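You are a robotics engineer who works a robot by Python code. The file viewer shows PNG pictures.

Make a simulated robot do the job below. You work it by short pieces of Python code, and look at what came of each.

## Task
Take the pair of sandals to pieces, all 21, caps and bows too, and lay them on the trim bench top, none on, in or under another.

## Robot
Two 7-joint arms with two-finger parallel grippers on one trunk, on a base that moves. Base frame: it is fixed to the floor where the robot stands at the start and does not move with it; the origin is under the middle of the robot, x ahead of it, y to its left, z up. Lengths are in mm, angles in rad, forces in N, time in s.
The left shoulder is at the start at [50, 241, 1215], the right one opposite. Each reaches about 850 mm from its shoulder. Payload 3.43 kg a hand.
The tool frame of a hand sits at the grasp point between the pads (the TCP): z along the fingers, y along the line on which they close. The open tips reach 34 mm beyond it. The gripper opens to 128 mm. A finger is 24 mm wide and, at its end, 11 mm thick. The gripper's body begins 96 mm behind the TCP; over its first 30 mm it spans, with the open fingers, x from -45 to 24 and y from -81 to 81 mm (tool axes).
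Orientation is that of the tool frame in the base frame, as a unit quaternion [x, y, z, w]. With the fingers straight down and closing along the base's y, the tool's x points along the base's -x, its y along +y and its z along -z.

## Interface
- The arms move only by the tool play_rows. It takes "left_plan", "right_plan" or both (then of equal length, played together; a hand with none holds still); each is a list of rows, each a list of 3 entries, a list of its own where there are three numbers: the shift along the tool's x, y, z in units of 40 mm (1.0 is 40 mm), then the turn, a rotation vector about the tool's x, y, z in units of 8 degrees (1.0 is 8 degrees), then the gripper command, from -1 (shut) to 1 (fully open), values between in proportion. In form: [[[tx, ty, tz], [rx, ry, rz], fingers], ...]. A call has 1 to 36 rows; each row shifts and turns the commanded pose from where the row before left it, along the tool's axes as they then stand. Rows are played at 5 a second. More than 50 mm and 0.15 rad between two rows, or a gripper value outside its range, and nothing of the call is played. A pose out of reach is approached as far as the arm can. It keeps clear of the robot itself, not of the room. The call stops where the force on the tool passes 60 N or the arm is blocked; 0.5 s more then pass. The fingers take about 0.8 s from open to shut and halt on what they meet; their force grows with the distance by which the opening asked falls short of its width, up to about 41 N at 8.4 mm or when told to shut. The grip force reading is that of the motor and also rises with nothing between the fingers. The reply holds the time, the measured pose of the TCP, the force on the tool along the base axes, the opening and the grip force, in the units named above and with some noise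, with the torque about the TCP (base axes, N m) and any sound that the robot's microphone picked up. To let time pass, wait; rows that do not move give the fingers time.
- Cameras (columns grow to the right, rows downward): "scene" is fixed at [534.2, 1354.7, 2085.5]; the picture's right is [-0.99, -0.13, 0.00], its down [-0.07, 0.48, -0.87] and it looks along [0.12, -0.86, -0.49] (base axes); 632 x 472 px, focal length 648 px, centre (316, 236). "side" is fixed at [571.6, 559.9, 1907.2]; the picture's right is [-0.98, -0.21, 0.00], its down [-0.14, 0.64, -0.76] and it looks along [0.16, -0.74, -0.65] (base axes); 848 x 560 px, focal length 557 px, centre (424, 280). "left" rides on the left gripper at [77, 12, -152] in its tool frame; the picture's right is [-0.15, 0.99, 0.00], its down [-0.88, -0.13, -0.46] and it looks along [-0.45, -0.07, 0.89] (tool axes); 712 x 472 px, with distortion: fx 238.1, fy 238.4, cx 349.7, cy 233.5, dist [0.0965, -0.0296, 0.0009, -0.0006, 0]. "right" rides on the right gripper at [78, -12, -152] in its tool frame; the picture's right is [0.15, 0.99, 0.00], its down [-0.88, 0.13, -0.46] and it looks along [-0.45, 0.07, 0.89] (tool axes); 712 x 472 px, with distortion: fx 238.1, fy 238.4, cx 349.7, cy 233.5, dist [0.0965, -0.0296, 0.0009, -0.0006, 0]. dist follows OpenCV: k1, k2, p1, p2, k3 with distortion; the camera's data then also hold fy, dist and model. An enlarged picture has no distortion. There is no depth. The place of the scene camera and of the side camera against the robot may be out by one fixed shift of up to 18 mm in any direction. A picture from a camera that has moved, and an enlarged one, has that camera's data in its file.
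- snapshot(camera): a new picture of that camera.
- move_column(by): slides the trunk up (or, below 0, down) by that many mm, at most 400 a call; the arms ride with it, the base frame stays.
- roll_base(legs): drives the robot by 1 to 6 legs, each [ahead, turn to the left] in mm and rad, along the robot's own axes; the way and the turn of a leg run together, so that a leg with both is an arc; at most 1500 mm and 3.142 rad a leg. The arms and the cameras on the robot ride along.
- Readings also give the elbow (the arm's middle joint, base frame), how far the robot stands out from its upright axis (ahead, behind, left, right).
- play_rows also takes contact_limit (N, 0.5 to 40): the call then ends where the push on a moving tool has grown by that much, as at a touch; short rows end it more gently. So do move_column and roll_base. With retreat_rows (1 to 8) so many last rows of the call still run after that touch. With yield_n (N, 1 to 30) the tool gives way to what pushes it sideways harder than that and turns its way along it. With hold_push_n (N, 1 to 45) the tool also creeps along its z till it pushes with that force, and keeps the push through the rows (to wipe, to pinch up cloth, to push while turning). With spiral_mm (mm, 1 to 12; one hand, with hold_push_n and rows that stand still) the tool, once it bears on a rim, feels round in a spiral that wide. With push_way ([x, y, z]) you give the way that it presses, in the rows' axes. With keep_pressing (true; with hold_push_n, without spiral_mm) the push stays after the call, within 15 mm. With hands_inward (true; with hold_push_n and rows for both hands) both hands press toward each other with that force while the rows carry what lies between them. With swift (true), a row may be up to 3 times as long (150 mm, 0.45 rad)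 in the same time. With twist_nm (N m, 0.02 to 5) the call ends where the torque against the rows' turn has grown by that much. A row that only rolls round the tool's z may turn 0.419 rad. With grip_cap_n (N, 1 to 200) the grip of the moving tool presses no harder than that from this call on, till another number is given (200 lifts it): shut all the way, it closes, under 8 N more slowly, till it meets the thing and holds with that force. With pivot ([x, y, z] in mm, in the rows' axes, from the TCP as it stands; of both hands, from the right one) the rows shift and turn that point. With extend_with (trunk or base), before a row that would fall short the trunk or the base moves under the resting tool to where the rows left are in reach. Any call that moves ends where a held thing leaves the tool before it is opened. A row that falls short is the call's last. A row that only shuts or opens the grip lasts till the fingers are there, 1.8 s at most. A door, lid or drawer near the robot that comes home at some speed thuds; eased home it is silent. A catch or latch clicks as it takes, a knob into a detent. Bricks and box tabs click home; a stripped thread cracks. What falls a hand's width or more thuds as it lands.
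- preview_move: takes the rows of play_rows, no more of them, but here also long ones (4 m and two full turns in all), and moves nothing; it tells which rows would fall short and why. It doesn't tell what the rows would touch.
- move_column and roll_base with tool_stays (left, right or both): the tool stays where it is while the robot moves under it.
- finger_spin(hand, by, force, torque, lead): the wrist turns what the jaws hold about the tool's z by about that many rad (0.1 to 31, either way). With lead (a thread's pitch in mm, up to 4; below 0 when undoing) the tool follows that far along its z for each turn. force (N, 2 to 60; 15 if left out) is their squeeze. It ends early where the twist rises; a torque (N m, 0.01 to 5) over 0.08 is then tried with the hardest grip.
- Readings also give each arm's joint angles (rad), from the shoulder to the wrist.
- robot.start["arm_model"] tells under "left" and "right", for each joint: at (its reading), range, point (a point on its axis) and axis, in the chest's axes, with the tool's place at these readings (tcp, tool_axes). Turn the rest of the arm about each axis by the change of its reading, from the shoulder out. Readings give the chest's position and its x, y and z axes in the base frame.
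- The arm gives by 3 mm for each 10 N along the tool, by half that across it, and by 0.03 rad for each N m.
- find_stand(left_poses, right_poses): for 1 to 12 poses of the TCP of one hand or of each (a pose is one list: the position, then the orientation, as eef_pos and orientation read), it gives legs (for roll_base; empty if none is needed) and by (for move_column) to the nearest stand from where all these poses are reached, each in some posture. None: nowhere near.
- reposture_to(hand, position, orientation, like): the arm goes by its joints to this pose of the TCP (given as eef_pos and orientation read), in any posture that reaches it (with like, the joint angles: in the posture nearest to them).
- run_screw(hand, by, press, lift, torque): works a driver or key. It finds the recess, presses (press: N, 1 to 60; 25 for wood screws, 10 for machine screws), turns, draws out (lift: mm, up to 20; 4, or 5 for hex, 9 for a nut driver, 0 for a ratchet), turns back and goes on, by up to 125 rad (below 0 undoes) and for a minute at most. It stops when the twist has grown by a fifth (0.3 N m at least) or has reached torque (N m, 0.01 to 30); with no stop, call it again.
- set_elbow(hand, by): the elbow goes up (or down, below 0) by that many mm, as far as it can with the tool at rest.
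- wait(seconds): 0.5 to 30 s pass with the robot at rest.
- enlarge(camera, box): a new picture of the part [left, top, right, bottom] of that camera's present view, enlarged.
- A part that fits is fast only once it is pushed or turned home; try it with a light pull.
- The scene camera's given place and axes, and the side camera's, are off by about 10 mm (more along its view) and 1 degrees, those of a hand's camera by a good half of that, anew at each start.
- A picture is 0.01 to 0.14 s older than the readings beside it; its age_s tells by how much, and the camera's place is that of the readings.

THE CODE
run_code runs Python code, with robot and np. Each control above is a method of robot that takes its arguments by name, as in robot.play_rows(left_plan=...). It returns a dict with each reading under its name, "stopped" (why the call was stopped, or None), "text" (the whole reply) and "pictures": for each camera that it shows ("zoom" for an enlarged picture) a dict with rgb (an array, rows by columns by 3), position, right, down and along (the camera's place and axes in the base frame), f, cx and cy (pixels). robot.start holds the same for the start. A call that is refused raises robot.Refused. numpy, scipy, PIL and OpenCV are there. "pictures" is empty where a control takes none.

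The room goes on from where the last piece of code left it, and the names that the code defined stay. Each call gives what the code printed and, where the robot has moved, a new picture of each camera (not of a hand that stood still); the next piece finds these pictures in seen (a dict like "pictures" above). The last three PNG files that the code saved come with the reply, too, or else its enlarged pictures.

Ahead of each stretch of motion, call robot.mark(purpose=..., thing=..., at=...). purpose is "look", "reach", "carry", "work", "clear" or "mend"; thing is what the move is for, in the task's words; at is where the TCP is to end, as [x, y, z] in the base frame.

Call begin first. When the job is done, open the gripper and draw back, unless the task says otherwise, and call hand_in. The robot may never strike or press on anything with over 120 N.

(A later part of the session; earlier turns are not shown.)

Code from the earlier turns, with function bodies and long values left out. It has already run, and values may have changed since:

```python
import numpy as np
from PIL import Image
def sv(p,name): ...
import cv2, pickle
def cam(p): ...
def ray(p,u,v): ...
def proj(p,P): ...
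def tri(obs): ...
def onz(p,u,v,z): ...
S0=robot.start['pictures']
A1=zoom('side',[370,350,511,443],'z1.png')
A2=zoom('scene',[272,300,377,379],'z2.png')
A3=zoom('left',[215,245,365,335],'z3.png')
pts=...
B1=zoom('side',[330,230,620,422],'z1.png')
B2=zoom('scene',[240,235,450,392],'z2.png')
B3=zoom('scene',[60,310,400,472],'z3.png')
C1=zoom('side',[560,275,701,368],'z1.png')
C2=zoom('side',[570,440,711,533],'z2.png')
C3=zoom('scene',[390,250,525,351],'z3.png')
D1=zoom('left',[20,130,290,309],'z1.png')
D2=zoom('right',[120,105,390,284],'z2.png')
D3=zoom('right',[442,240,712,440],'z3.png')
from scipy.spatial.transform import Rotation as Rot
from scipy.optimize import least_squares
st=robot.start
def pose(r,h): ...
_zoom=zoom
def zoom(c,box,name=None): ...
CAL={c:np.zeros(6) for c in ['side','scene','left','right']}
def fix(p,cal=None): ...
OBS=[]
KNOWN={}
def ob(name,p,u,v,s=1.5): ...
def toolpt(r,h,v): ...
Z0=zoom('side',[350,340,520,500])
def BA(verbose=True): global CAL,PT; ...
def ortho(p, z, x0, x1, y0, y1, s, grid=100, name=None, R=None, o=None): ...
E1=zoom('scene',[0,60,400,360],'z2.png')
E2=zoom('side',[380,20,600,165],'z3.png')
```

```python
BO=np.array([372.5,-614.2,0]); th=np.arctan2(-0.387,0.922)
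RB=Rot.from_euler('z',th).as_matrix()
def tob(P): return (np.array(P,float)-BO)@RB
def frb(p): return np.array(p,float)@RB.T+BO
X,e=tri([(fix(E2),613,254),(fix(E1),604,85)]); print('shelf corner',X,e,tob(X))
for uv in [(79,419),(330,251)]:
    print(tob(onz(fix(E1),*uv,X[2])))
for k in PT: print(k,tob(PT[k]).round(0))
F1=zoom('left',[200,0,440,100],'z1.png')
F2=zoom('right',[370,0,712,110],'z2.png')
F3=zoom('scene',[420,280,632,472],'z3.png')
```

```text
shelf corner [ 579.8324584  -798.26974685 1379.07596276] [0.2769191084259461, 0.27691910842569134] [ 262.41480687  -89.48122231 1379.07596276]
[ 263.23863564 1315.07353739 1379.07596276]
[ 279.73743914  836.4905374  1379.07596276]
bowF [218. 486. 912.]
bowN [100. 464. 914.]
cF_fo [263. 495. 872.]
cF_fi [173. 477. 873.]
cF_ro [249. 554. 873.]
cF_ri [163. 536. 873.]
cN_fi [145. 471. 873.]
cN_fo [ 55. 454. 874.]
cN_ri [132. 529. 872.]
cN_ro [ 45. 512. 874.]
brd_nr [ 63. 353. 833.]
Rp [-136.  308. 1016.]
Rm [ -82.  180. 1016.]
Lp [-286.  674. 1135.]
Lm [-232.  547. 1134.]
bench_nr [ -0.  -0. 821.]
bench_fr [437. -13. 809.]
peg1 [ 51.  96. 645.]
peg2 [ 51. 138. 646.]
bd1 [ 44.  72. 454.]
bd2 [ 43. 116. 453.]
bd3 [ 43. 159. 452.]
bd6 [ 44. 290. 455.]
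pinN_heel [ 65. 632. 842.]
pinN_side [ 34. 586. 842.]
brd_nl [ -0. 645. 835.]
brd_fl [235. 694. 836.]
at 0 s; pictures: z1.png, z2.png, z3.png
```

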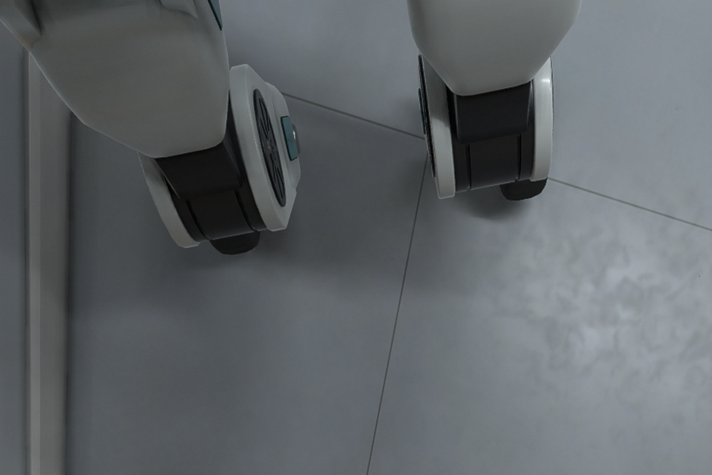

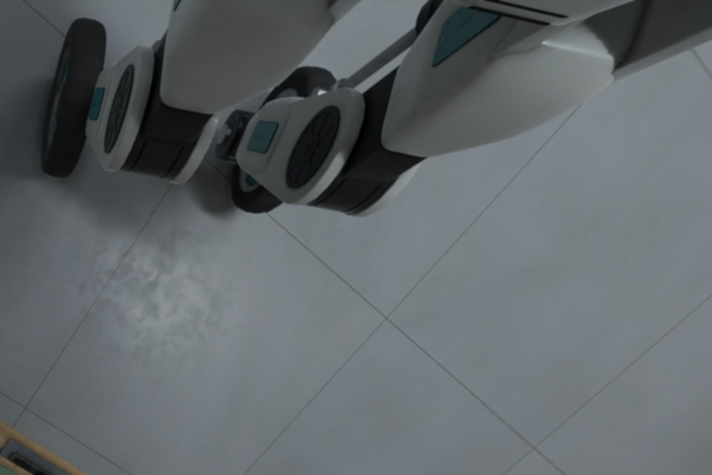

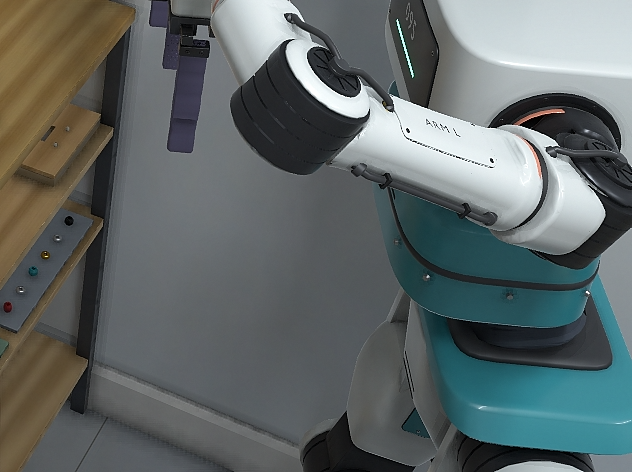

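```python
print('knee L',tri([(fix(F1),490,188),(fix(F2),335,212)]))
print('knee L seam',tri([(fix(F1),490,94),(fix(F2),400,152)]))
print('knee R',tri([(fix(F1),222,236),(fix(F2),147,175)]))
print('wheel L',tri([(fix(F1),524,199),(fix(F2),258,212)]))
print('wheel R',tri([(fix(F1),236,253),(fix(F2),57,176)]))
AM=st['arm_model']
def fk(h,q):
    m=AM[h]; R=np.eye(3); t=np.zeros(3); P=[]
    for i in range(7):
        p=np.array(m['point'][i]); a=np.array(m['axis'][i]); a=a/np.linalg.norm(a)
        P.append(R@p+t)
        Ri=Rot.from_rotvec(a*(q[i]-m['at'][i])).as_matrix()
        t=t+R@(p-Ri@p); R=R@Ri
    return R@np.array(m['tcp'])+t, R@np.array(m['tool_axes']).T, np.array(P)
print(fk('left',st['left_joint angles']))
for h in AM:
    P=np.array(AM[h]['point']); print(np.linalg.norm(P[3]-P[1]),np.linalg.norm(P[5]-P[3]))
G1=zoom('side',[355,400,496,493],'z1.png')
G2=zoom('scene',[262,325,367,404],'z2.png')
G3=zoom('side',[405,355,505,421],'z3.png')
```

```text
knee L (array([133.31736033, 122.59250383, 457.06453349]), [1.5866339901216577, 1.5866339901216258])
knee L seam (array([ 83.84805079, 124.90230702, 523.90912002]), [0.3645380822692786, 0.36453808226925516])
knee R (array([ 131.11062758, -134.66689368,  456.49571768]), [2.036172241016691, 2.036172241016692])
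wheel L (array([ 86.51578094, 190.0155626 , 127.0164315 ]), [0.46913684859272586, 0.46913684859266164])
wheel R (array([  85.12960309, -197.08746798,  116.26768495]), [1.727487170438332, 1.727487170438355])
(array([369.6614965 ,  45.13053823, -47.83498875]), array([[-9.99998566e-01, -7.76155800e-04, -2.01723600e-03],
       [-7.78400270e-04,  1.00000025e+00,  9.04935390e-04],
       [ 2.01569277e-03,  9.05783138e-04, -9.99997981e-01]]), array([[ 50.        , 176.8       ,   0.        ],
       [ 50.        , 241.2       ,   0.        ],
       [126.0918153 , 275.12857109,  41.2916179 ],
       [309.68678119, 335.79697911, 141.8595689 ],
       [340.69191495, 245.27614001, 163.16377904],
       [370.0959618 ,  44.95178178, 188.16464957],
       [370.01800488,  44.9400486 , 133.16461516]]))
310.6605060190304 300.63991750930217
310.660908387264 300.67558929849963
at 0 s; pictures: z1.png, z2.png, z3.png
```

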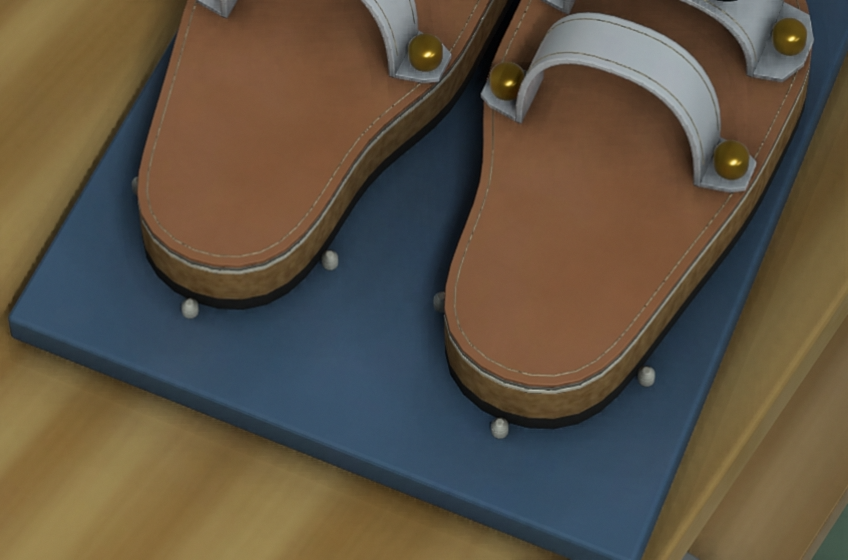

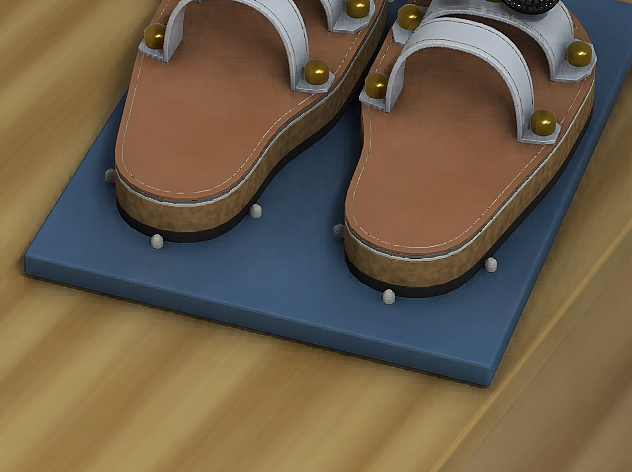

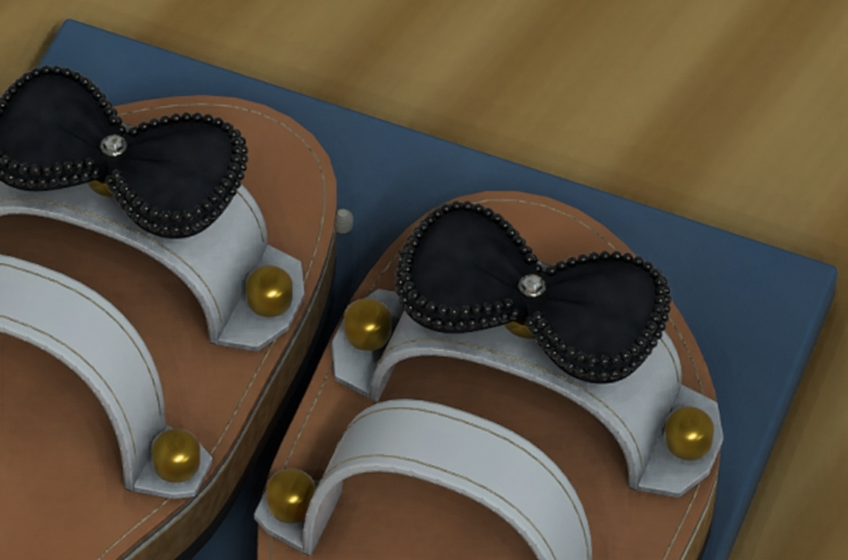

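```python
def arcs(x,y,h,legs):
    for s,a in legs:
        if abs(a)<1e-6: x+=s*np.cos(h); y+=s*np.sin(h)
        else: x+=s/a*(np.sin(h+a)-np.sin(h)); y+=-s/a*(np.cos(h+a)-np.cos(h))
        h+=a
    return np.array([x,y,h])
tg=frb([-262,615,0]); x0=st['robot x, y, heading']
f=lambda z:(arcs(*x0,[[z[0],z[1]],[z[0]*1.2,z[2]]])-[tg[0],tg[1],th])*[1,1,300]
z=least_squares(f,[180,.4,-.8]).x; legs=[[float(z[0]),float(z[1])],[float(z[0]*1.2),float(z[2])]]; print(tg,legs)
robot.mark(purpose='reach',thing='pair of sandals',at=[float(v) for v in frb([108,660,1169])])
r=robot.roll_base(legs=legs); print(r['text']); LAST=r
```

```text
[368.94073838  54.27313458   0.        ] [[175.60365328572144, 0.5099780878268162], [210.72438394286573, -0.910384787376236]]
time_s: 8.4
left_eef_pos: [718.7, -10.3, 1166.7]
left_orientation: [0.157, 0.988, 0.0, 0.0]
left_contact_force: [0.3, -0.2, 0.4]
left_torque: [0.02, 0.0, 0.02]
left_finger_gap: 127.9
left_grasp_force: 0.0
left_joint angles: [2.066, 0.374, -1.529, 1.758, 2.07, -1.695, 1.426]
left_elbow: [751.8, 284.3, 1357.7]
right_eef_pos: [590.5, -387.5, 1049.4]
right_orientation: [0.158, 0.987, 0.0, 0.0]
right_contact_force: [-0.6, -0.5, -0.6]
right_torque: [0.0, 0.02, 0.01]
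right_finger_gap: 127.9
right_grasp_force: 0.1
right_joint angles: [-0.236, 2.436, 0.028, 2.082, 2.274, -0.988, 0.414]
right_elbow: [332.1, -396.5, 1438.9]
trunk travel left (down, up): [-386.0, 15.0]
robot x, y, heading: [348.5, 58.9, -0.319]
stands out: [415.0, 280.0, 389.0, 513.0]
chest position: [353.4, 63.2, 1215.3]
chest axes: [[0.9497, -0.3131, 0.0], [0.3131, 0.9497, 0.0], [0.0, 0.0, 1.0]]
stops so far: 1
stopped in leg 2: the robot was blocked (the scanner: something stands in the base's way); the commanded pose is now the measured one
at 8 s; pictures: scene, right, left, side
```

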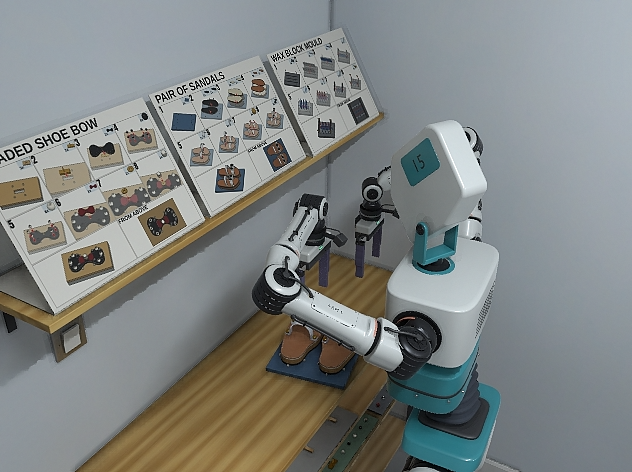

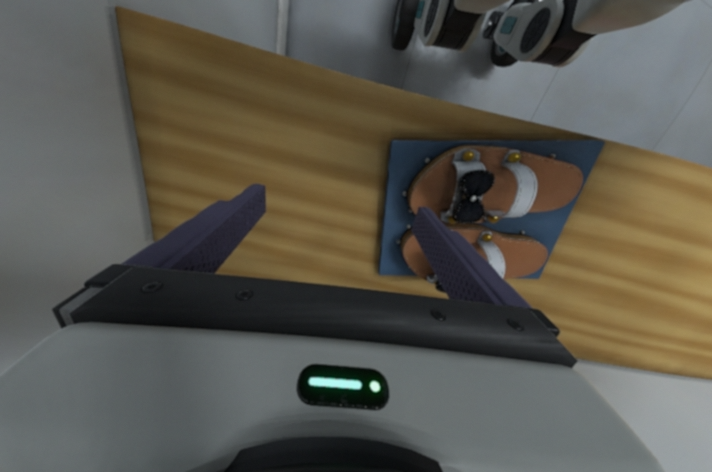

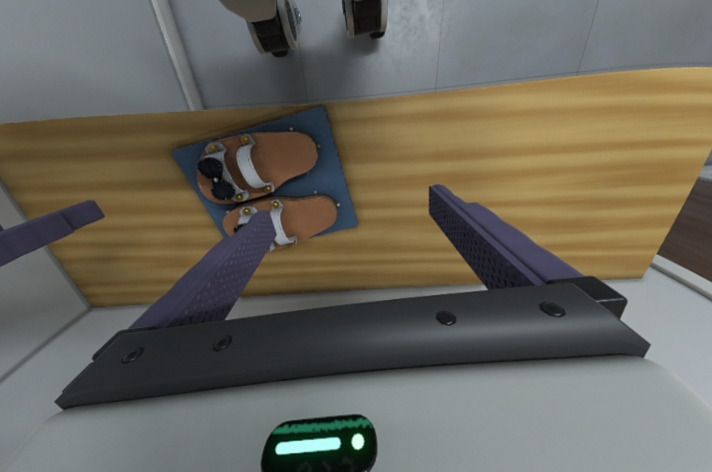

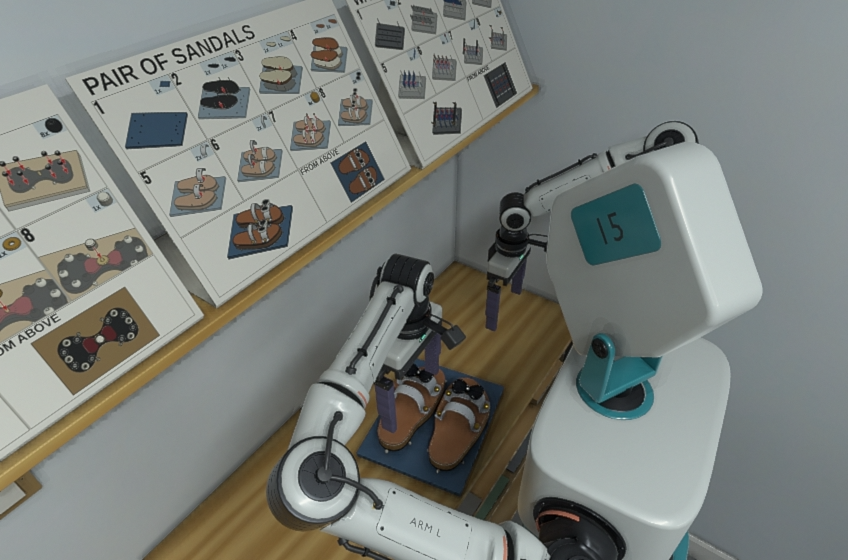

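```python
print(tob([353.4,63.2,0]))
H1=zoom('left',[165,95,375,265],'z1.png')
H2=zoom('right',[375,125,615,295],'z2.png')
H3=zoom('side',[360,320,501,413],'z3.png')
for p in (H1,H2):
    print({k:proj(fix(p),PT[k])[0].round(0).tolist() for k in PT if k[0]=='c' or k[:3] in('bow','brd','pin')})
```

```text
[-279.78456492  617.21646708    0.        ]
{'bowF': [286.0, 402.0], 'bowN': [195.0, 233.0], 'cF_fo': [333.0, 428.0], 'cF_fi': [278.0, 320.0], 'cF_ro': [405.0, 408.0], 'cF_ri': [357.0, 301.0], 'cN_fi': [258.0, 283.0], 'cN_fo': [189.0, 146.0], 'cN_ri': [337.0, 257.0], 'cN_ro': [277.0, 122.0], 'brd_nr': [78.0, 161.0], 'pinN_heel': [482.0, 134.0], 'pinN_side': [404.0, 88.0], 'brd_nl': [490.0, 21.0], 'brd_fl': [591.0, 358.0]}
{'bowF': [260.0, 415.0], 'bowN': [324.0, 201.0], 'cF_fo': [218.0, 436.0], 'cF_fi': [250.0, 306.0], 'cF_ro': [315.0, 436.0], 'cF_ri': [354.0, 310.0], 'cN_fi': [261.0, 258.0], 'cN_fo': [308.0, 82.0], 'cN_ri': [369.0, 257.0], 'cN_ro': [427.0, 89.0], 'brd_nr': [85.0, 40.0], 'pinN_heel': [569.0, 164.0], 'pinN_side': [527.0, 89.0], 'brd_nl': [656.0, 46.0], 'brd_fl': [487.0, 421.0]}
at 8 s; pictures: z1.png, z2.png, z3.png
```

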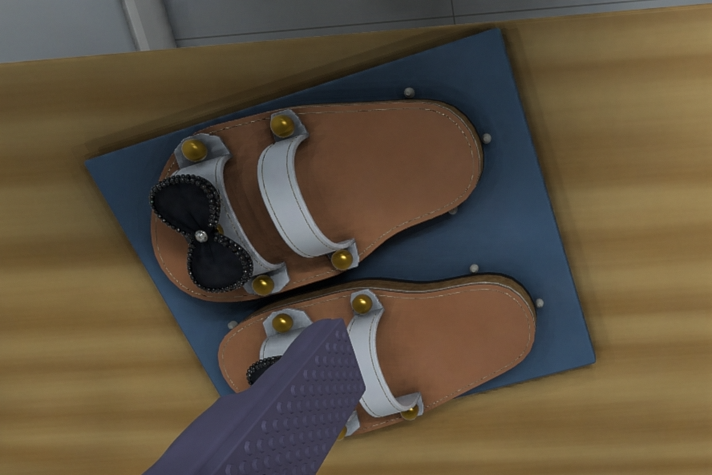

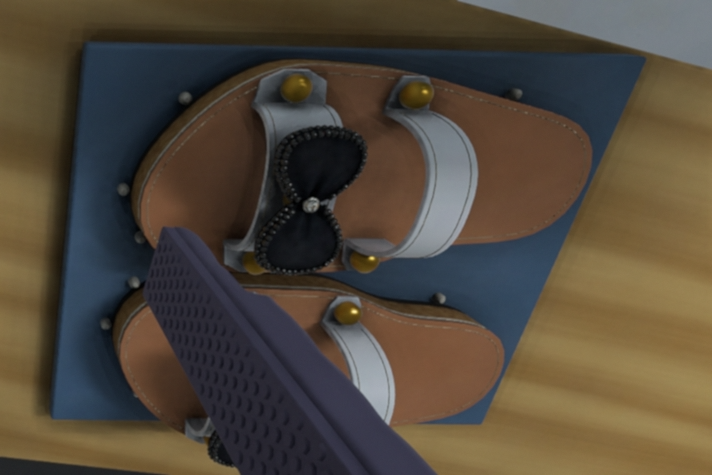

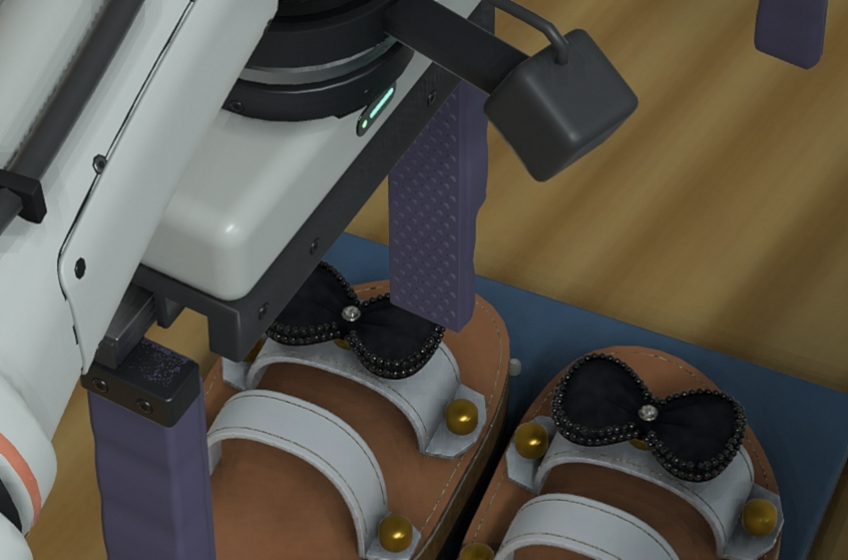

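```python
for n,uv in dict(bowN=(201,236),cF_fi=(283,323),cF_ri=(362,303),cN_fi=(263,286),cN_fo=(194,150),cN_ri=(342,260),cN_ro=(282,126),brd_nr=(85,162),pinN_heel=(487,138),pinN_side=(409,92),brd_nl=(498,28),brd_fl=(595,362),pinF_heel=(539,303),pinF_in=(474,268),pinF_toe1=(232,325)).items(): ob(n,H1,*uv,2 if n[:3]=='brd' else 1.2)
for n,uv in dict(bowN=(311,205),cF_ri=(346,313),cN_fo=(296,88),cN_ro=(416,95),brd_nr=(85,43),brd_nl=(645,56),brd_fl=(481,424),brd_fr=(52,418),pinN_side=(516,94),pinF_in=(440,298),pinF_toe1=(134,283),pinF_toe2=(105,325),pinN_toe2=(123,189),pinN_toe3=(185,97)).items(): ob(n,H2,*uv,2 if n[:3]=='brd' else 1.2)
ob('pinF_heel',G1,190,308); ob('pinF_in',G1,330,260); ob('pinF_heel',G2,157,241); ob('pinF_in',G2,256,211); ob('pinF_toe1',A1,455,186); ob('pinF_toe1',A2,331,145)
r=LAST
KNOWN['Lm2']=(toolpt(r,'left',[0,-64,34]),1.2); ob('Lm2',H3,426,318,2); ob('Lm2',H1,354,354,2)
KNOWN['Rp2']=(toolpt(r,'right',[0,73,34]),2); ob('Rp2',H3,783,59,2)
KNOWN['Rp2i']=(toolpt(r,'right',[0,64,34]),1.2); ob('Rp2i',H2,153,256,3)
BA()
```

```text
res brd_nl left [-1.3  8.8]
cost 32.50299005610731 147
side [-0.03 -0.5   0.19] [ 6.8 -0.7 -1.4]
scene [-0.   -0.02 -0.79] [  9.3  -7.3 -41.5]
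left [ 0.19 -0.23 -0.05] [0.2 1.8 4.3]
right [0.26 0.5  0.09] [ 5.1  4.7 -3. ]
bowF [ 766.  -251.6  907.6] [1.2 3.1 3.4]
bowN [ 647.  -227.1  909.5] [0.9 1.1 1.4]
cF_fo [ 811.4 -260.8  867. ] [1.4 3.2 3.6]
cF_fi [ 720.6 -241.3  869.3] [1.  2.2 2.9]
cF_ro [ 821.1 -201.   868. ] [1.3 2.8 3.4]
cF_ri [ 733.9 -183.8  868.1] [1.  1.3 1.7]
cN_fi [ 692.3 -236.8  868.8] [1.  2.2 2.8]
cN_fo [ 601.7 -218.8  869.2] [0.9 1.1 1.4]
cN_ri [ 702.  -177.8  868.2] [1.  1.9 2.5]
cN_ro [ 614.9 -160.5  869. ] [0.9 1.2 1.4]
brd_nr [ 569.5 -312.7  831.3] [1.  1.3 1.8]
Rp [ 367.3 -277.8 1015.6] [0.9 1.5 1.5]
Rm [ 367.5 -416.3 1016.1] [0.9 1.1 1.2]
Lp [ 369.3  118.7 1133.9] [1.2 1.4 1.7]
Lm [ 370.   -20.7 1134.3] [1.  1.2 1.3]
bench_nr [ 374.  -617.3  818.5] [1.3 3.6 3.7]
bench_fr [ 775.6 -794.   808.7] [ 3.7 20.5 15.1]
peg1 [ 457.8 -547.8  641.6] [1.6 3.  3.8]
peg2 [ 474.2 -507.9  641.9] [1.6 2.7 3.5]
bd1 [ 441.2 -568.1  448.2] [2.1 4.  5.7]
bd2 [ 457.8 -526.2  447.7] [2.1 3.7 5.3]
bd3 [ 474.9 -486.2  446. ] [2.2 3.4 5.1]
bd6 [ 525.3 -364.4  449.6] [2.4 3.  5.1]
pinN_heel [679.6 -56.3 836.7] [1.1 1.5 1.8]
pinN_side [632.6 -87.3 836.5] [1.1 1.4 1.6]
brd_nl [624.9 -18.8 830.6] [1.2 1.5 1.9]
brd_fl [862.5 -64.2 831.6] [1.5 1.7 2.4]
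brd_fr [ 805.7 -357.   832.1] [1.5 1.8 2.6]
pinF_heel [798.6 -79.7 835.7] [1.2 1.7 2.4]
pinF_in [ 753.6 -109.5  835.9] [1.1 1.4 1.8]
pinF_toe1 [ 709.5 -296.3  836.4] [1.  1.3 1.8]
Lm2 [ 698.5  -72.3 1132.9] [0.8 1.  1.1]
Rp2 [ 615.1 -316.9 1014.3] [1.  1.7 1.7]
Rp2i [ 610.3 -325.8 1015.5] [1.  1.  1.2]
at 8 s; pictures: none, as the robot has not moved
```

```python
rs=[robot.snapshot(camera='left') for i in range(8)]
print(rs[0].keys()); print(rs[0]['text'])
print(np.array([q['pictures']['left']['position'] for q in rs]))
if 'left_eef_pos' in rs[0]: print(np.array([q['left_eef_pos'] for q in rs]))
print(np.array([q['pictures']['left']['along'] for q in rs]))
```

```text
dict_keys(['stopped', 'text', 'taken', 'pictures'])
taken
[[ 650.2   23.9 1319.3]
 [ 650.2   23.9 1319.3]
 [ 650.2   23.9 1319.3]
 [ 650.2   23.9 1319.3]
 [ 650.2   23.9 1319.3]
 [ 650.2   23.9 1319.3]
 [ 650.2   23.9 1319.3]
 [ 650.2   23.9 1319.3]]
[[ 0.4075 -0.2034 -0.8903]
 [ 0.4075 -0.2034 -0.8903]
 [ 0.4075 -0.2034 -0.8903]
 [ 0.4075 -0.2034 -0.8903]
 [ 0.4075 -0.2034 -0.8903]
 [ 0.4075 -0.2034 -0.8903]
 [ 0.4075 -0.2034 -0.8903]
 [ 0.4075 -0.2034 -0.8903]]
at 8 s; pictures: none, as the robot has not moved
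```

```python
from scipy.spatial.transform import Slerp
ths=np.radians(-11.0); RS=Rot.from_euler('z',ths).as_matrix(); SO=np.array([706.5,-239.3,0])
def frs(p): return np.array(p,float)@RS.T+SO
def tos(P): return (np.array(P,float)-SO)@RS
R0=Rot.from_quat([0,1,0,0])
def down(yaw): return Rot.from_euler('z',yaw)*R0
MNT={'left':[], 'right':[]}
def camM(p):
    M=np.stack([p['right'],p['down'],p['along']],1).astype(float); U,_,Vt=np.linalg.svd(M); return U@Vt
def note_mount(r,pics):
    for h in MNT:
        if h in pics and h+'_eef_pos' in r:
            P,R=pose(r,h); p=pics[h]
            MNT[h].append((R.inv().apply(np.array(p['position'])-P),(R.inv()*Rot.from_matrix(camM(p)))))
note_mount(st,S0); note_mount(LAST,seen)
for h in MNT: print(h,[m[0].round(1) for m in MNT[h]],[m[1].as_rotvec().round(4) for m in MNT[h]])
def gcmd(mm): return float(np.clip(mm/64-1,-1,1))
CMD={h:[*pose(LAST,h),128.] for h in ('left','right')}
def K(p=None,R=None,g=None,v=40,w=0.13,hold=0): return dict(p=p,R=R,g=g,v=v,w=w,hold=hold)
def traj(h,keys,W=2.0,start=None):
    p,R,g=start or CMD[h]; T=[0.];Ps=[np.array(p,float)];Rs=[R];Gs=[g]
    for k in keys:
        p2=Ps[-1] if k['p'] is None else np.array(k['p'],float); R2=Rs[-1] if k['R'] is None else k['R']; g2=Gs[-1] if k['g'] is None else k['g']
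        dt=max(np.linalg.norm(p2-Ps[-1])/k['v'],(Rs[-1].inv()*R2).magnitude()/k['w'],k['hold'],1e-3)
        T.append(T[-1]+dt);Ps.append(p2);Rs.append(R2);Gs.append(g2)
    T=np.array(T);Ps=np.array(Ps); n=int(np.ceil(T[-1]+W-0.5)); n=max(n,1); sc=(T[-1]+W)/n
    sl=Slerp(T,Rot.concatenate(Rs)); out=[]
    for i in range(1,n+1):
        ts=np.clip(i*sc-np.linspace(0,W,21),0,T[-1])
        out.append((np.array([np.interp(ts,T,Ps[:,j]).mean() for j in range(3)]),sl(ts).mean(),float(np.interp(ts,T,Gs).mean())))
    out[-1]=(Ps[-1],Rs[-1],Gs[-1])
    return out
def torows(h,tr,start=None):
    p,R,g=start or CMD[h]; rows=[]
    for p2,R2,g2 in tr:
        rows.append([[float(x) for x in R.inv().apply(p2-p)/40],[float(x) for x in (R.inv()*R2).as_rotvec()/np.radians(8)],gcmd(g2)]); p,R=p2,R2
    return rows
def mk(left=None,right=None,W=2.0):
    trs={h:traj(h,k,W) for h,k in (('left',left),('right',right)) if k}
    n=max(len(t) for t in trs.values())
    for h in trs: trs[h]+= [trs[h][-1]]*(n-len(trs[h]))
    return trs,{h+'_plan':torows(h,t) for h,t in trs.items()}
def prev(left=None,right=None,W=2.0):
    trs,pl=mk(left,right,W); print('rows',len(list(pl.values())[0])); print(robot.preview_move(**pl)['text'])
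def show(r,hs=('left','right')):
    for h in hs:
        P,R=pose(r,h); e=(R*CMD[h][1].inv()).as_rotvec()
        print(h,'S',tos(P).round(1),'err',((P-CMD[h][0])@RS).round(1),e.round(3),'F',r[h+'_contact_force'],'T',r[h+'_torque'],'gap',r[h+'_finger_gap'],'gf',r[h+'_grasp_force'],'elbowB',tob(r[h+'_elbow']).round(0))
    extra=[l for l in r['text'].split('\n') if not any(l.startswith(s) for s in('left_','right_','trunk travel','robot x','stands out','chest ','time_s'))]
    print('t',r['time_s'],'stopped',r['stopped'],extra)
def go(left=None,right=None,W=2.0,quiet=False,**kw):
    global LAST
    trs,pl=mk(left,right,W)
    r=robot.play_rows(**pl,**kw); LAST=r
    for h,t in trs.items():
        CMD[h]=list(t[-1])
        if r['stopped'] or 'commanded pose is now' in r['text']: CMD[h]=[*pose(r,h),t[-1][2]]
    if r.get('pictures'):
        for c,p in r['pictures'].items(): p['cam']=c
    if not quiet: show(r,list(trs))
    return r
def mark(pu,th_,P): robot.mark(purpose=pu,thing=th_,at=[float(round(x,1)) for x in P])
RR=down(ths); RL=down(ths-np.pi/2)
RH=Rot.from_rotvec(-np.radians(45)*RS[:,0])*RL
print(RH.as_matrix().T@RS)
ZF=860.
def holdpose(z): return frs([0,108,z])-RH.apply([12,0,34])
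print(tos(holdpose(ZF+25)),{h:tos(CMD[h][0]) for h in CMD},{k:tos(PT[k]).round(1) for k in PT if k[0]=='c' or k[:3]=='bow'})
KL=[K(holdpose(ZF+90)+RS[:,1]*30,RH,112),K(holdpose(ZF+25),v=25)]
KR=[K(frs([-60,0,1000]),RR,60)]
prev(KL,KR)
```

```text
left [array([  76.1,   11.8, -151. ]), array([  75.7,   11.3, -152.6])] [array([-0.3462, -0.4084,  1.6822]), array([-0.3499, -0.4053,  1.6842])]
right [array([  75.3,  -12.6, -153.5]), array([  75. ,  -10.4, -153.9])] [array([-0.3913, -0.3357,  1.3952]), array([-0.3896, -0.3368,  1.3952])]
[[ 1.59977043e-17  7.07106781e-01 -7.07106781e-01]
 [ 1.00000000e+00 -2.78468006e-17  0.00000000e+00]
 [ 1.17578713e-17 -7.07106781e-01 -7.07106781e-01]]
[1.06581410e-14 1.23556349e+02 9.17526912e+02] {'left': array([ -31.7194083 ,  227.12049475, 1166.7       ]), 'right': array([ -85.59086017, -167.61099205, 1049.4       ])} {'bowF': array([ 6.080e+01, -7.000e-01,  9.076e+02]), 'bowN': array([-6.070e+01,  6.000e-01,  9.095e+02]), 'cF_fo': array([107.1,  -1.1, 867. ]), 'cF_fi': array([1.430e+01, 7.000e-01, 8.693e+02]), 'cF_ro': array([105.2,  59.5, 868. ]), 'cF_ri': array([ 16.4,  59.7, 868.1]), 'cN_fi': array([-1.440e+01, -2.000e-01,  8.688e+02]), 'cN_fo': array([-1.068e+02,  2.000e-01,  8.692e+02]), 'cN_ri': array([-16.1,  59.5, 868.2]), 'cN_ro': array([-104.9,   59.9,  869. ])}
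rows 17
every row is in reach
at 8 s; pictures: scene, side
```

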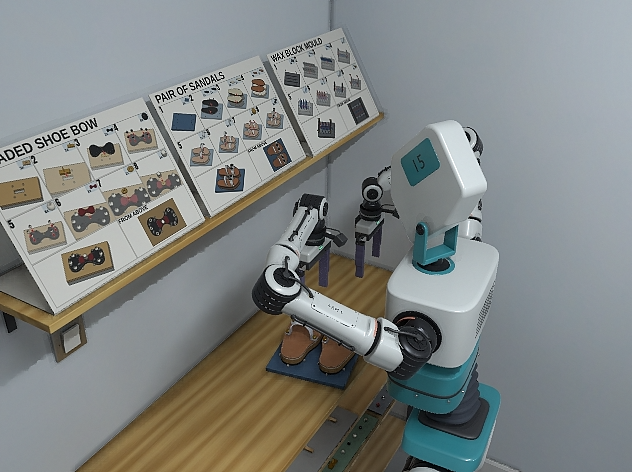

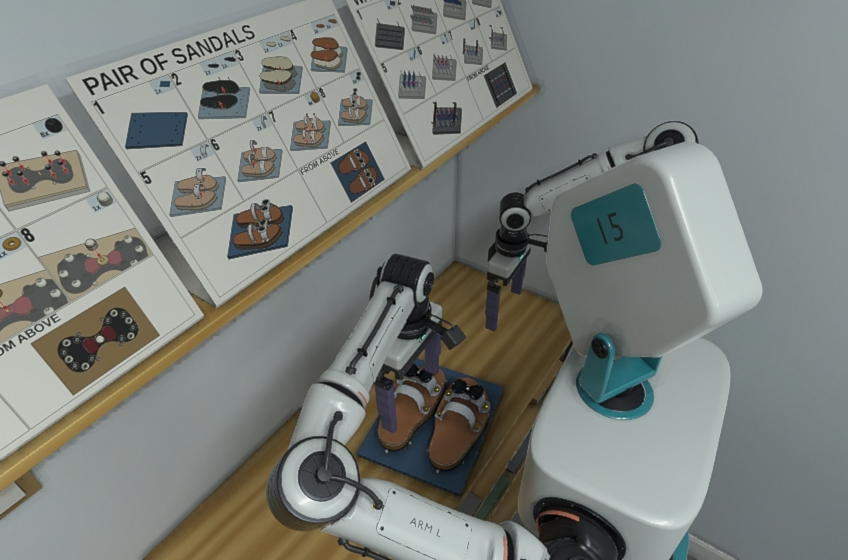

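```python
KR=[K(frs([-60,0,1000]),RR,60,v=13)]
mark('reach','bow of the near sandal (left hand holds the sandals down)',frs([-60,0,1000]))
r=go(KL,KR); print(list(r['pictures']))
```

```text
left S [ -0.  123.2 918.7] err [-0.  -0.4  1.2] [ 0.001 -0.    -0.001] F [0.0, -0.8, -0.6] T [-0.02, -0.04, 0.0] gap 113.2 gf 0.0 elbowB [  -4. 1033. 1138.]
right S [ -58.9    1.1 1000.3] err [1.1 1.1 0.3] [0.002 0.002 0.002] F [-0.7, 0.3, -0.4] T [0.01, 0.0, -0.03] gap 64.1 gf 0.2 elbowB [   2.  217. 1372.]
t 12.3 stopped None ["left joints allow a turn about the tool's z of: [2.793, -3.316]", "right joints allow a turn about the tool's z of: [1.92, -4.014]", 'stops so far: 1']
[]
at 12 s; pictures: scene, right, left, side
```

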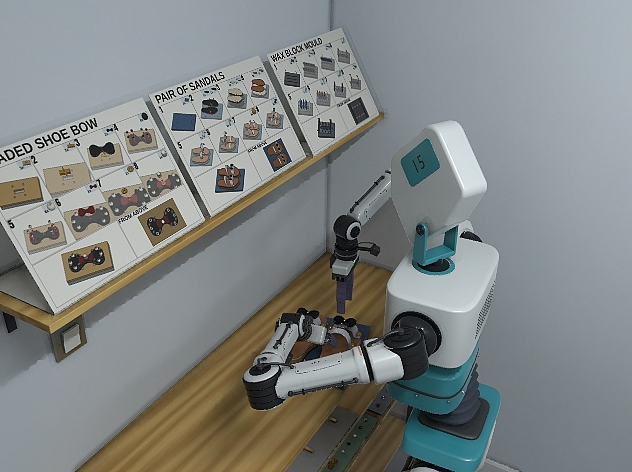

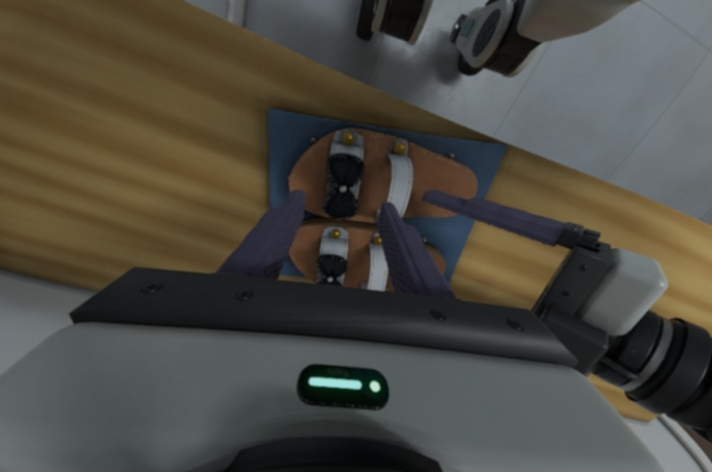

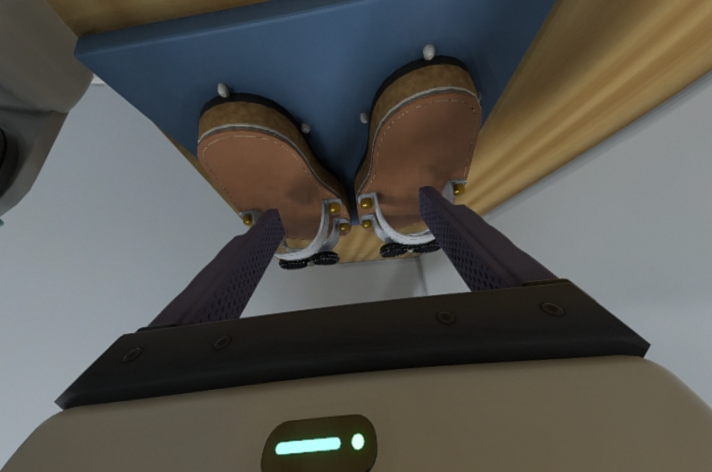

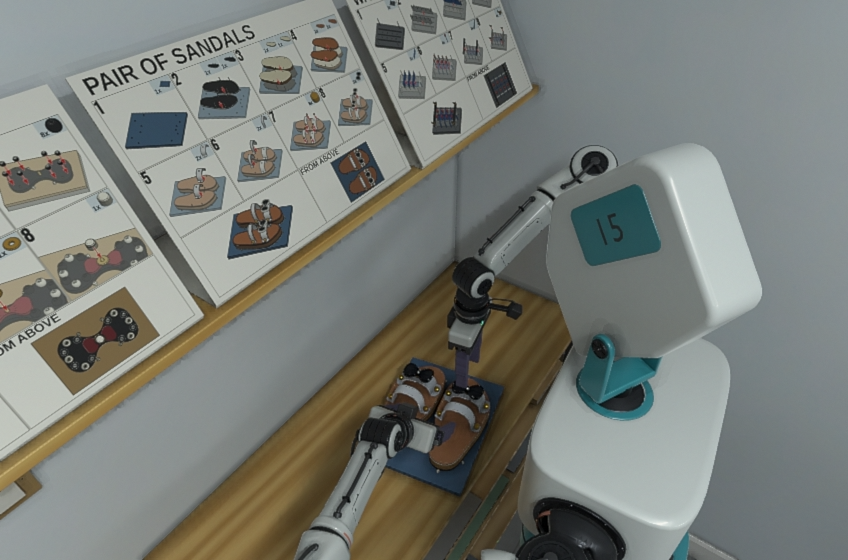

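```python
note_mount(LAST,seen)
I1=zoom('left',[235,165,475,305],'z1.png')
I2=zoom('right',[265,110,495,305],'z2.png')
I3=zoom('left',[185,25,495,190],'z3.png')
def pred(p,keys=None):
    out={}
    for k in keys or PT:
        uv=proj(fix(p),PT[k])[0]; H,W=p['rgb'].shape[:2]
        if 0<uv[0]<W and 0<uv[1]<H and (PT[k]-p['position'])@p['along']>0 and k[0] not in 'LR': out[k]=tuple(int(round(x)) for x in uv)
    print(out)
pred(I1);pred(I2);pred(I3)
```

```text
{'bowF': (523, 281), 'bowN': (218, 324), 'cF_fo': (620, 170), 'cF_fi': (392, 205), 'cF_ro': (663, 101), 'cF_ri': (390, 140), 'cN_fi': (323, 214), 'cN_fo': (107, 244), 'cN_ri': (294, 154), 'cN_ro': (40, 192), 'brd_nr': (155, 234), 'bench_nr': (144, 338), 'bench_fr': (547, 297), 'peg1': (177, 138), 'peg2': (171, 118), 'brd_fr': (584, 176), 'pinF_toe1': (387, 181)}
{'bowF': (231, 410), 'bowN': (265, 187), 'cF_fo': (227, 430), 'cF_fi': (248, 299), 'cF_ro': (323, 439), 'cF_ri': (353, 315), 'cN_fi': (253, 250), 'cN_fo': (280, 64), 'cN_ri': (365, 262), 'cN_ro': (406, 89), 'pinN_heel': (574, 194), 'pinN_side': (531, 110), 'brd_nl': (659, 88), 'brd_fl': (513, 444), 'brd_fr': (86, 395), 'pinF_heel': (505, 372), 'pinF_in': (466, 314), 'pinF_toe1': (156, 261)}
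{'cF_fo': (596, 473), 'cF_ro': (630, 419), 'cF_ri': (416, 450), 'cN_ri': (340, 461), 'peg1': (248, 448), 'peg2': (244, 432), 'bd1': (241, 333), 'bd2': (235, 311), 'bd3': (231, 286), 'bd6': (211, 198), 'pinN_heel': (82, 194), 'pinN_side': (38, 317), 'pinF_heel': (556, 105), 'pinF_in': (408, 250)}
at 12 s; pictures: z1.png, z2.png, z3.png
```

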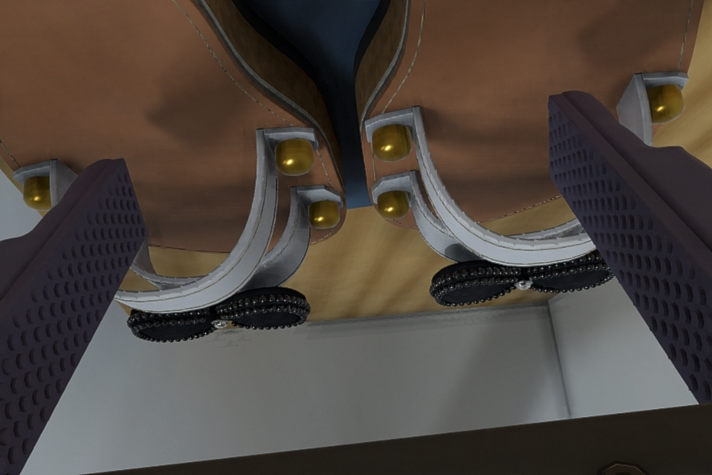

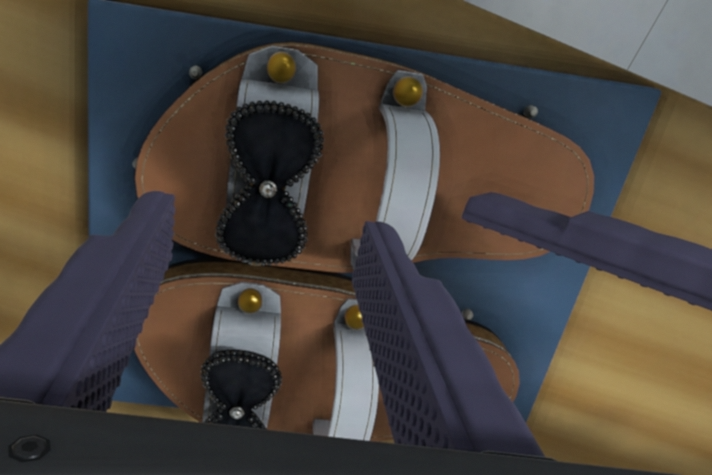

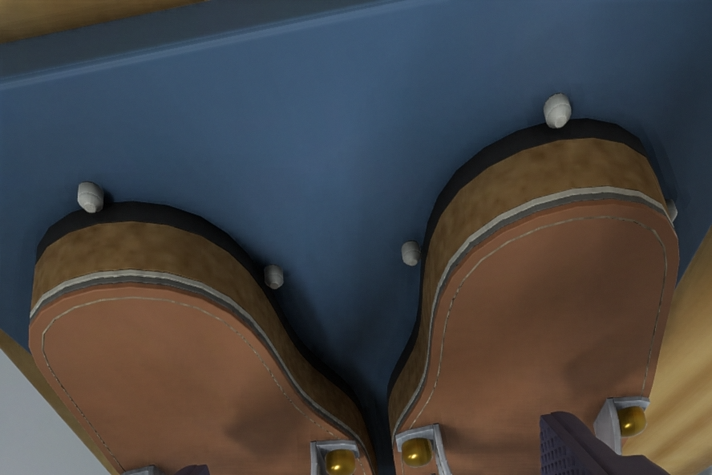

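```python
for n,uv in dict(bowF=(523,285),bowN=(221,324),cF_fi=(393,205),cF_ro=(664,103),cF_ri=(392,143),cN_fi=(324,214),cN_ri=(295,157),cN_ro=(39,192),bench_fr=(548,306)).items(): ob(n,I1,*uv,1.5)
for n,uv in dict(bowF=(237,413),bowN=(268,189),cF_fi=(250,300),cN_fo=(281,68),cN_ro=(407,92),pinN_side=(531,111),brd_nl=(661,91),pinF_in=(467,315),pinN_toe3=(195,72)).items(): ob(n,I2,*uv,2 if n[:3]=='brd' else 1.2)
for n,uv in dict(pinN_heel=(90,197),pinF_heel=(557,110),pinF_in=(411,253),cF_ri=(416,453)).items(): ob(n,I3,*uv,3)
KNOWN['Lm3']=(toolpt(LAST,'left',[0,-56.5,34]),1.2); ob('Lm3',I1,135,199,2)
KNOWN['Lp3']=(toolpt(LAST,'left',[0,56.5,34]),1.2); ob('Lp3',I1,549,134,2)
KNOWN['Rm3']=(toolpt(LAST,'right',[0,-32,34]),1.2); ob('Rm3',I2,173,222,2)
KNOWN['Rp3']=(toolpt(LAST,'right',[0,32,34]),1.2); ob('Rp3',I2,359,251,2)
BA()
print({k:tos(PT[k]).round(1).tolist() for k in PT if k[0]=='c' or k[:3] in('bow','pin','brd')})
J1=zoom('left',[375,40,494,119],'z1.png')
J2=zoom('left',[300,175,419,275],'z2.png')
J3=zoom('side',[420,375,520,441],'z3.png')
```

```text
res brd_nl left [-0.5 10.2]
cost 46.34121553571378 198
side [ 0.03 -0.5   0.28] [ 6.7 -0.9 -2. ]
scene [ 0.03  0.01 -0.63] [  8.7  -7.7 -41.8]
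left [ 0.15 -0.23  0.01] [0.4 2.8 3.2]
right [0.05 0.52 0.3 ] [ 4.1  4.  -5.5]
bowF [ 766.1 -249.7  911.1] [0.6 0.8 0.8]
bowN [ 647.6 -227.1  911. ] [0.5 0.5 0.7]
cF_fo [ 811.7 -260.4  869.5] [1.  2.9 3.1]
cF_fi [ 721.1 -241.3  870.9] [0.6 0.8 0.9]
cF_ro [ 821.6 -201.   870.1] [0.7 1.4 1.2]
cF_ri [ 734.5 -183.9  870.2] [0.5 0.7 0.8]
cN_fi [ 692.8 -236.8  870.4] [0.6 1.  1. ]
cN_fo [ 602.3 -218.7  870.6] [0.5 0.6 0.8]
cN_ri [ 702.5 -177.3  870.7] [0.6 0.9 0.9]
cN_ro [ 615.5 -160.3  870.5] [0.5 0.5 0.7]
brd_nr [ 570.  -312.9  832.4] [0.7 0.9 1.2]
Rp [ 367.6 -278.1 1016. ] [0.8 1.4 1.5]
Rm [ 367.4 -417.5 1015.9] [0.8 1.  1.1]
Lp [ 369.8  118.6 1134. ] [1.  1.3 1.6]
Lm [ 370.6  -20.9 1134.7] [0.9 1.  1.3]
bench_nr [ 373.9 -619.6  817.5] [1.  2.9 3. ]
bench_fr [ 774.1 -776.6  823.9] [1.5 5.7 2.7]
peg1 [ 458.2 -548.7  641.8] [1.2 2.4 2.9]
peg2 [ 474.8 -508.7  642.2] [1.2 2.2 2.7]
bd1 [ 441.8 -568.2  448.9] [1.6 3.2 4.7]
bd2 [ 458.6 -526.4  448.5] [1.6 2.9 4.4]
bd3 [ 475.8 -486.3  446.9] [1.6 2.7 4.2]
bd6 [ 526.4 -364.4  450.8] [1.9 2.3 4.4]
pinN_heel [680.6 -56.7 838. ] [0.7 0.7 1. ]
pinN_side [633.3 -87.3 838.2] [0.6 0.6 0.9]
brd_nl [626.  -18.5 833. ] [0.7 0.8 1.3]
brd_fl [863.3 -64.3 834. ] [1.1 1.  1.6]
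brd_fr [ 806.4 -357.8  833.3] [1.1 1.4 2. ]
pinF_heel [799.2 -79.6 838. ] [0.7 1.1 1.6]
pinF_in [ 754.4 -109.5  838. ] [0.6 0.7 0.9]
pinF_toe1 [ 710.1 -296.7  837.7] [0.7 0.8 1.1]
pinN_toe3 [ 605.6 -262.6  835.6] [0.8 0.7 2.3]
Lm2 [ 699.1  -72.9 1133.4] [0.6 0.9 1.1]
Rp2 [ 615.4 -317.5 1014.9] [0.8 1.5 1.6]
Rp2i [ 610.3 -325.9 1015.5] [0.9 0.9 1.1]
Lm3 [ 670.1 -131.2  894.5] [0.8 1.  0.8]
Lp3 [ 782.1 -152.2  893.2] [0.7 1.2 0.9]
Rm3 [ 641.8 -258.5  966. ] [0.8 0.7 1.2]
Rp3 [ 655.  -194.7  966.5] [0.8 0.8 1.1]
{'bowF': [60.5, 1.1, 911.1], 'bowN': [-60.2, 0.7, 911.0], 'cF_fo': [107.3, -0.6, 869.5], 'cF_fi': [14.7, 0.9, 870.9], 'cF_ro': [105.7, 59.6, 870.1], 'cF_ri': [16.9, 59.7, 870.2], 'cN_fi': [-13.9, -0.1, 870.4], 'cN_fo': [-106.2, 0.3, 870.6], 'cN_ri': [-15.8, 60.1, 870.7], 'cN_ro': [-104.4, 60.2, 870.5], 'brd_nr': [-120.0, -98.3, 832.4], 'pinN_heel': [-60.3, 174.3, 838.0], 'pinN_side': [-100.9, 135.3, 838.2], 'brd_nl': [-121.2, 201.4, 833.0], 'brd_fl': [120.6, 201.7, 834.0], 'brd_fr': [120.7, -97.2, 833.3], 'pinF_heel': [60.5, 174.4, 838.0], 'pinF_in': [22.3, 136.6, 838.0], 'pinF_toe1': [14.5, -55.6, 837.7], 'pinN_toe3': [-94.6, -42.1, 835.6]}
at 12 s; pictures: z1.png, z2.png, z3.png
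```

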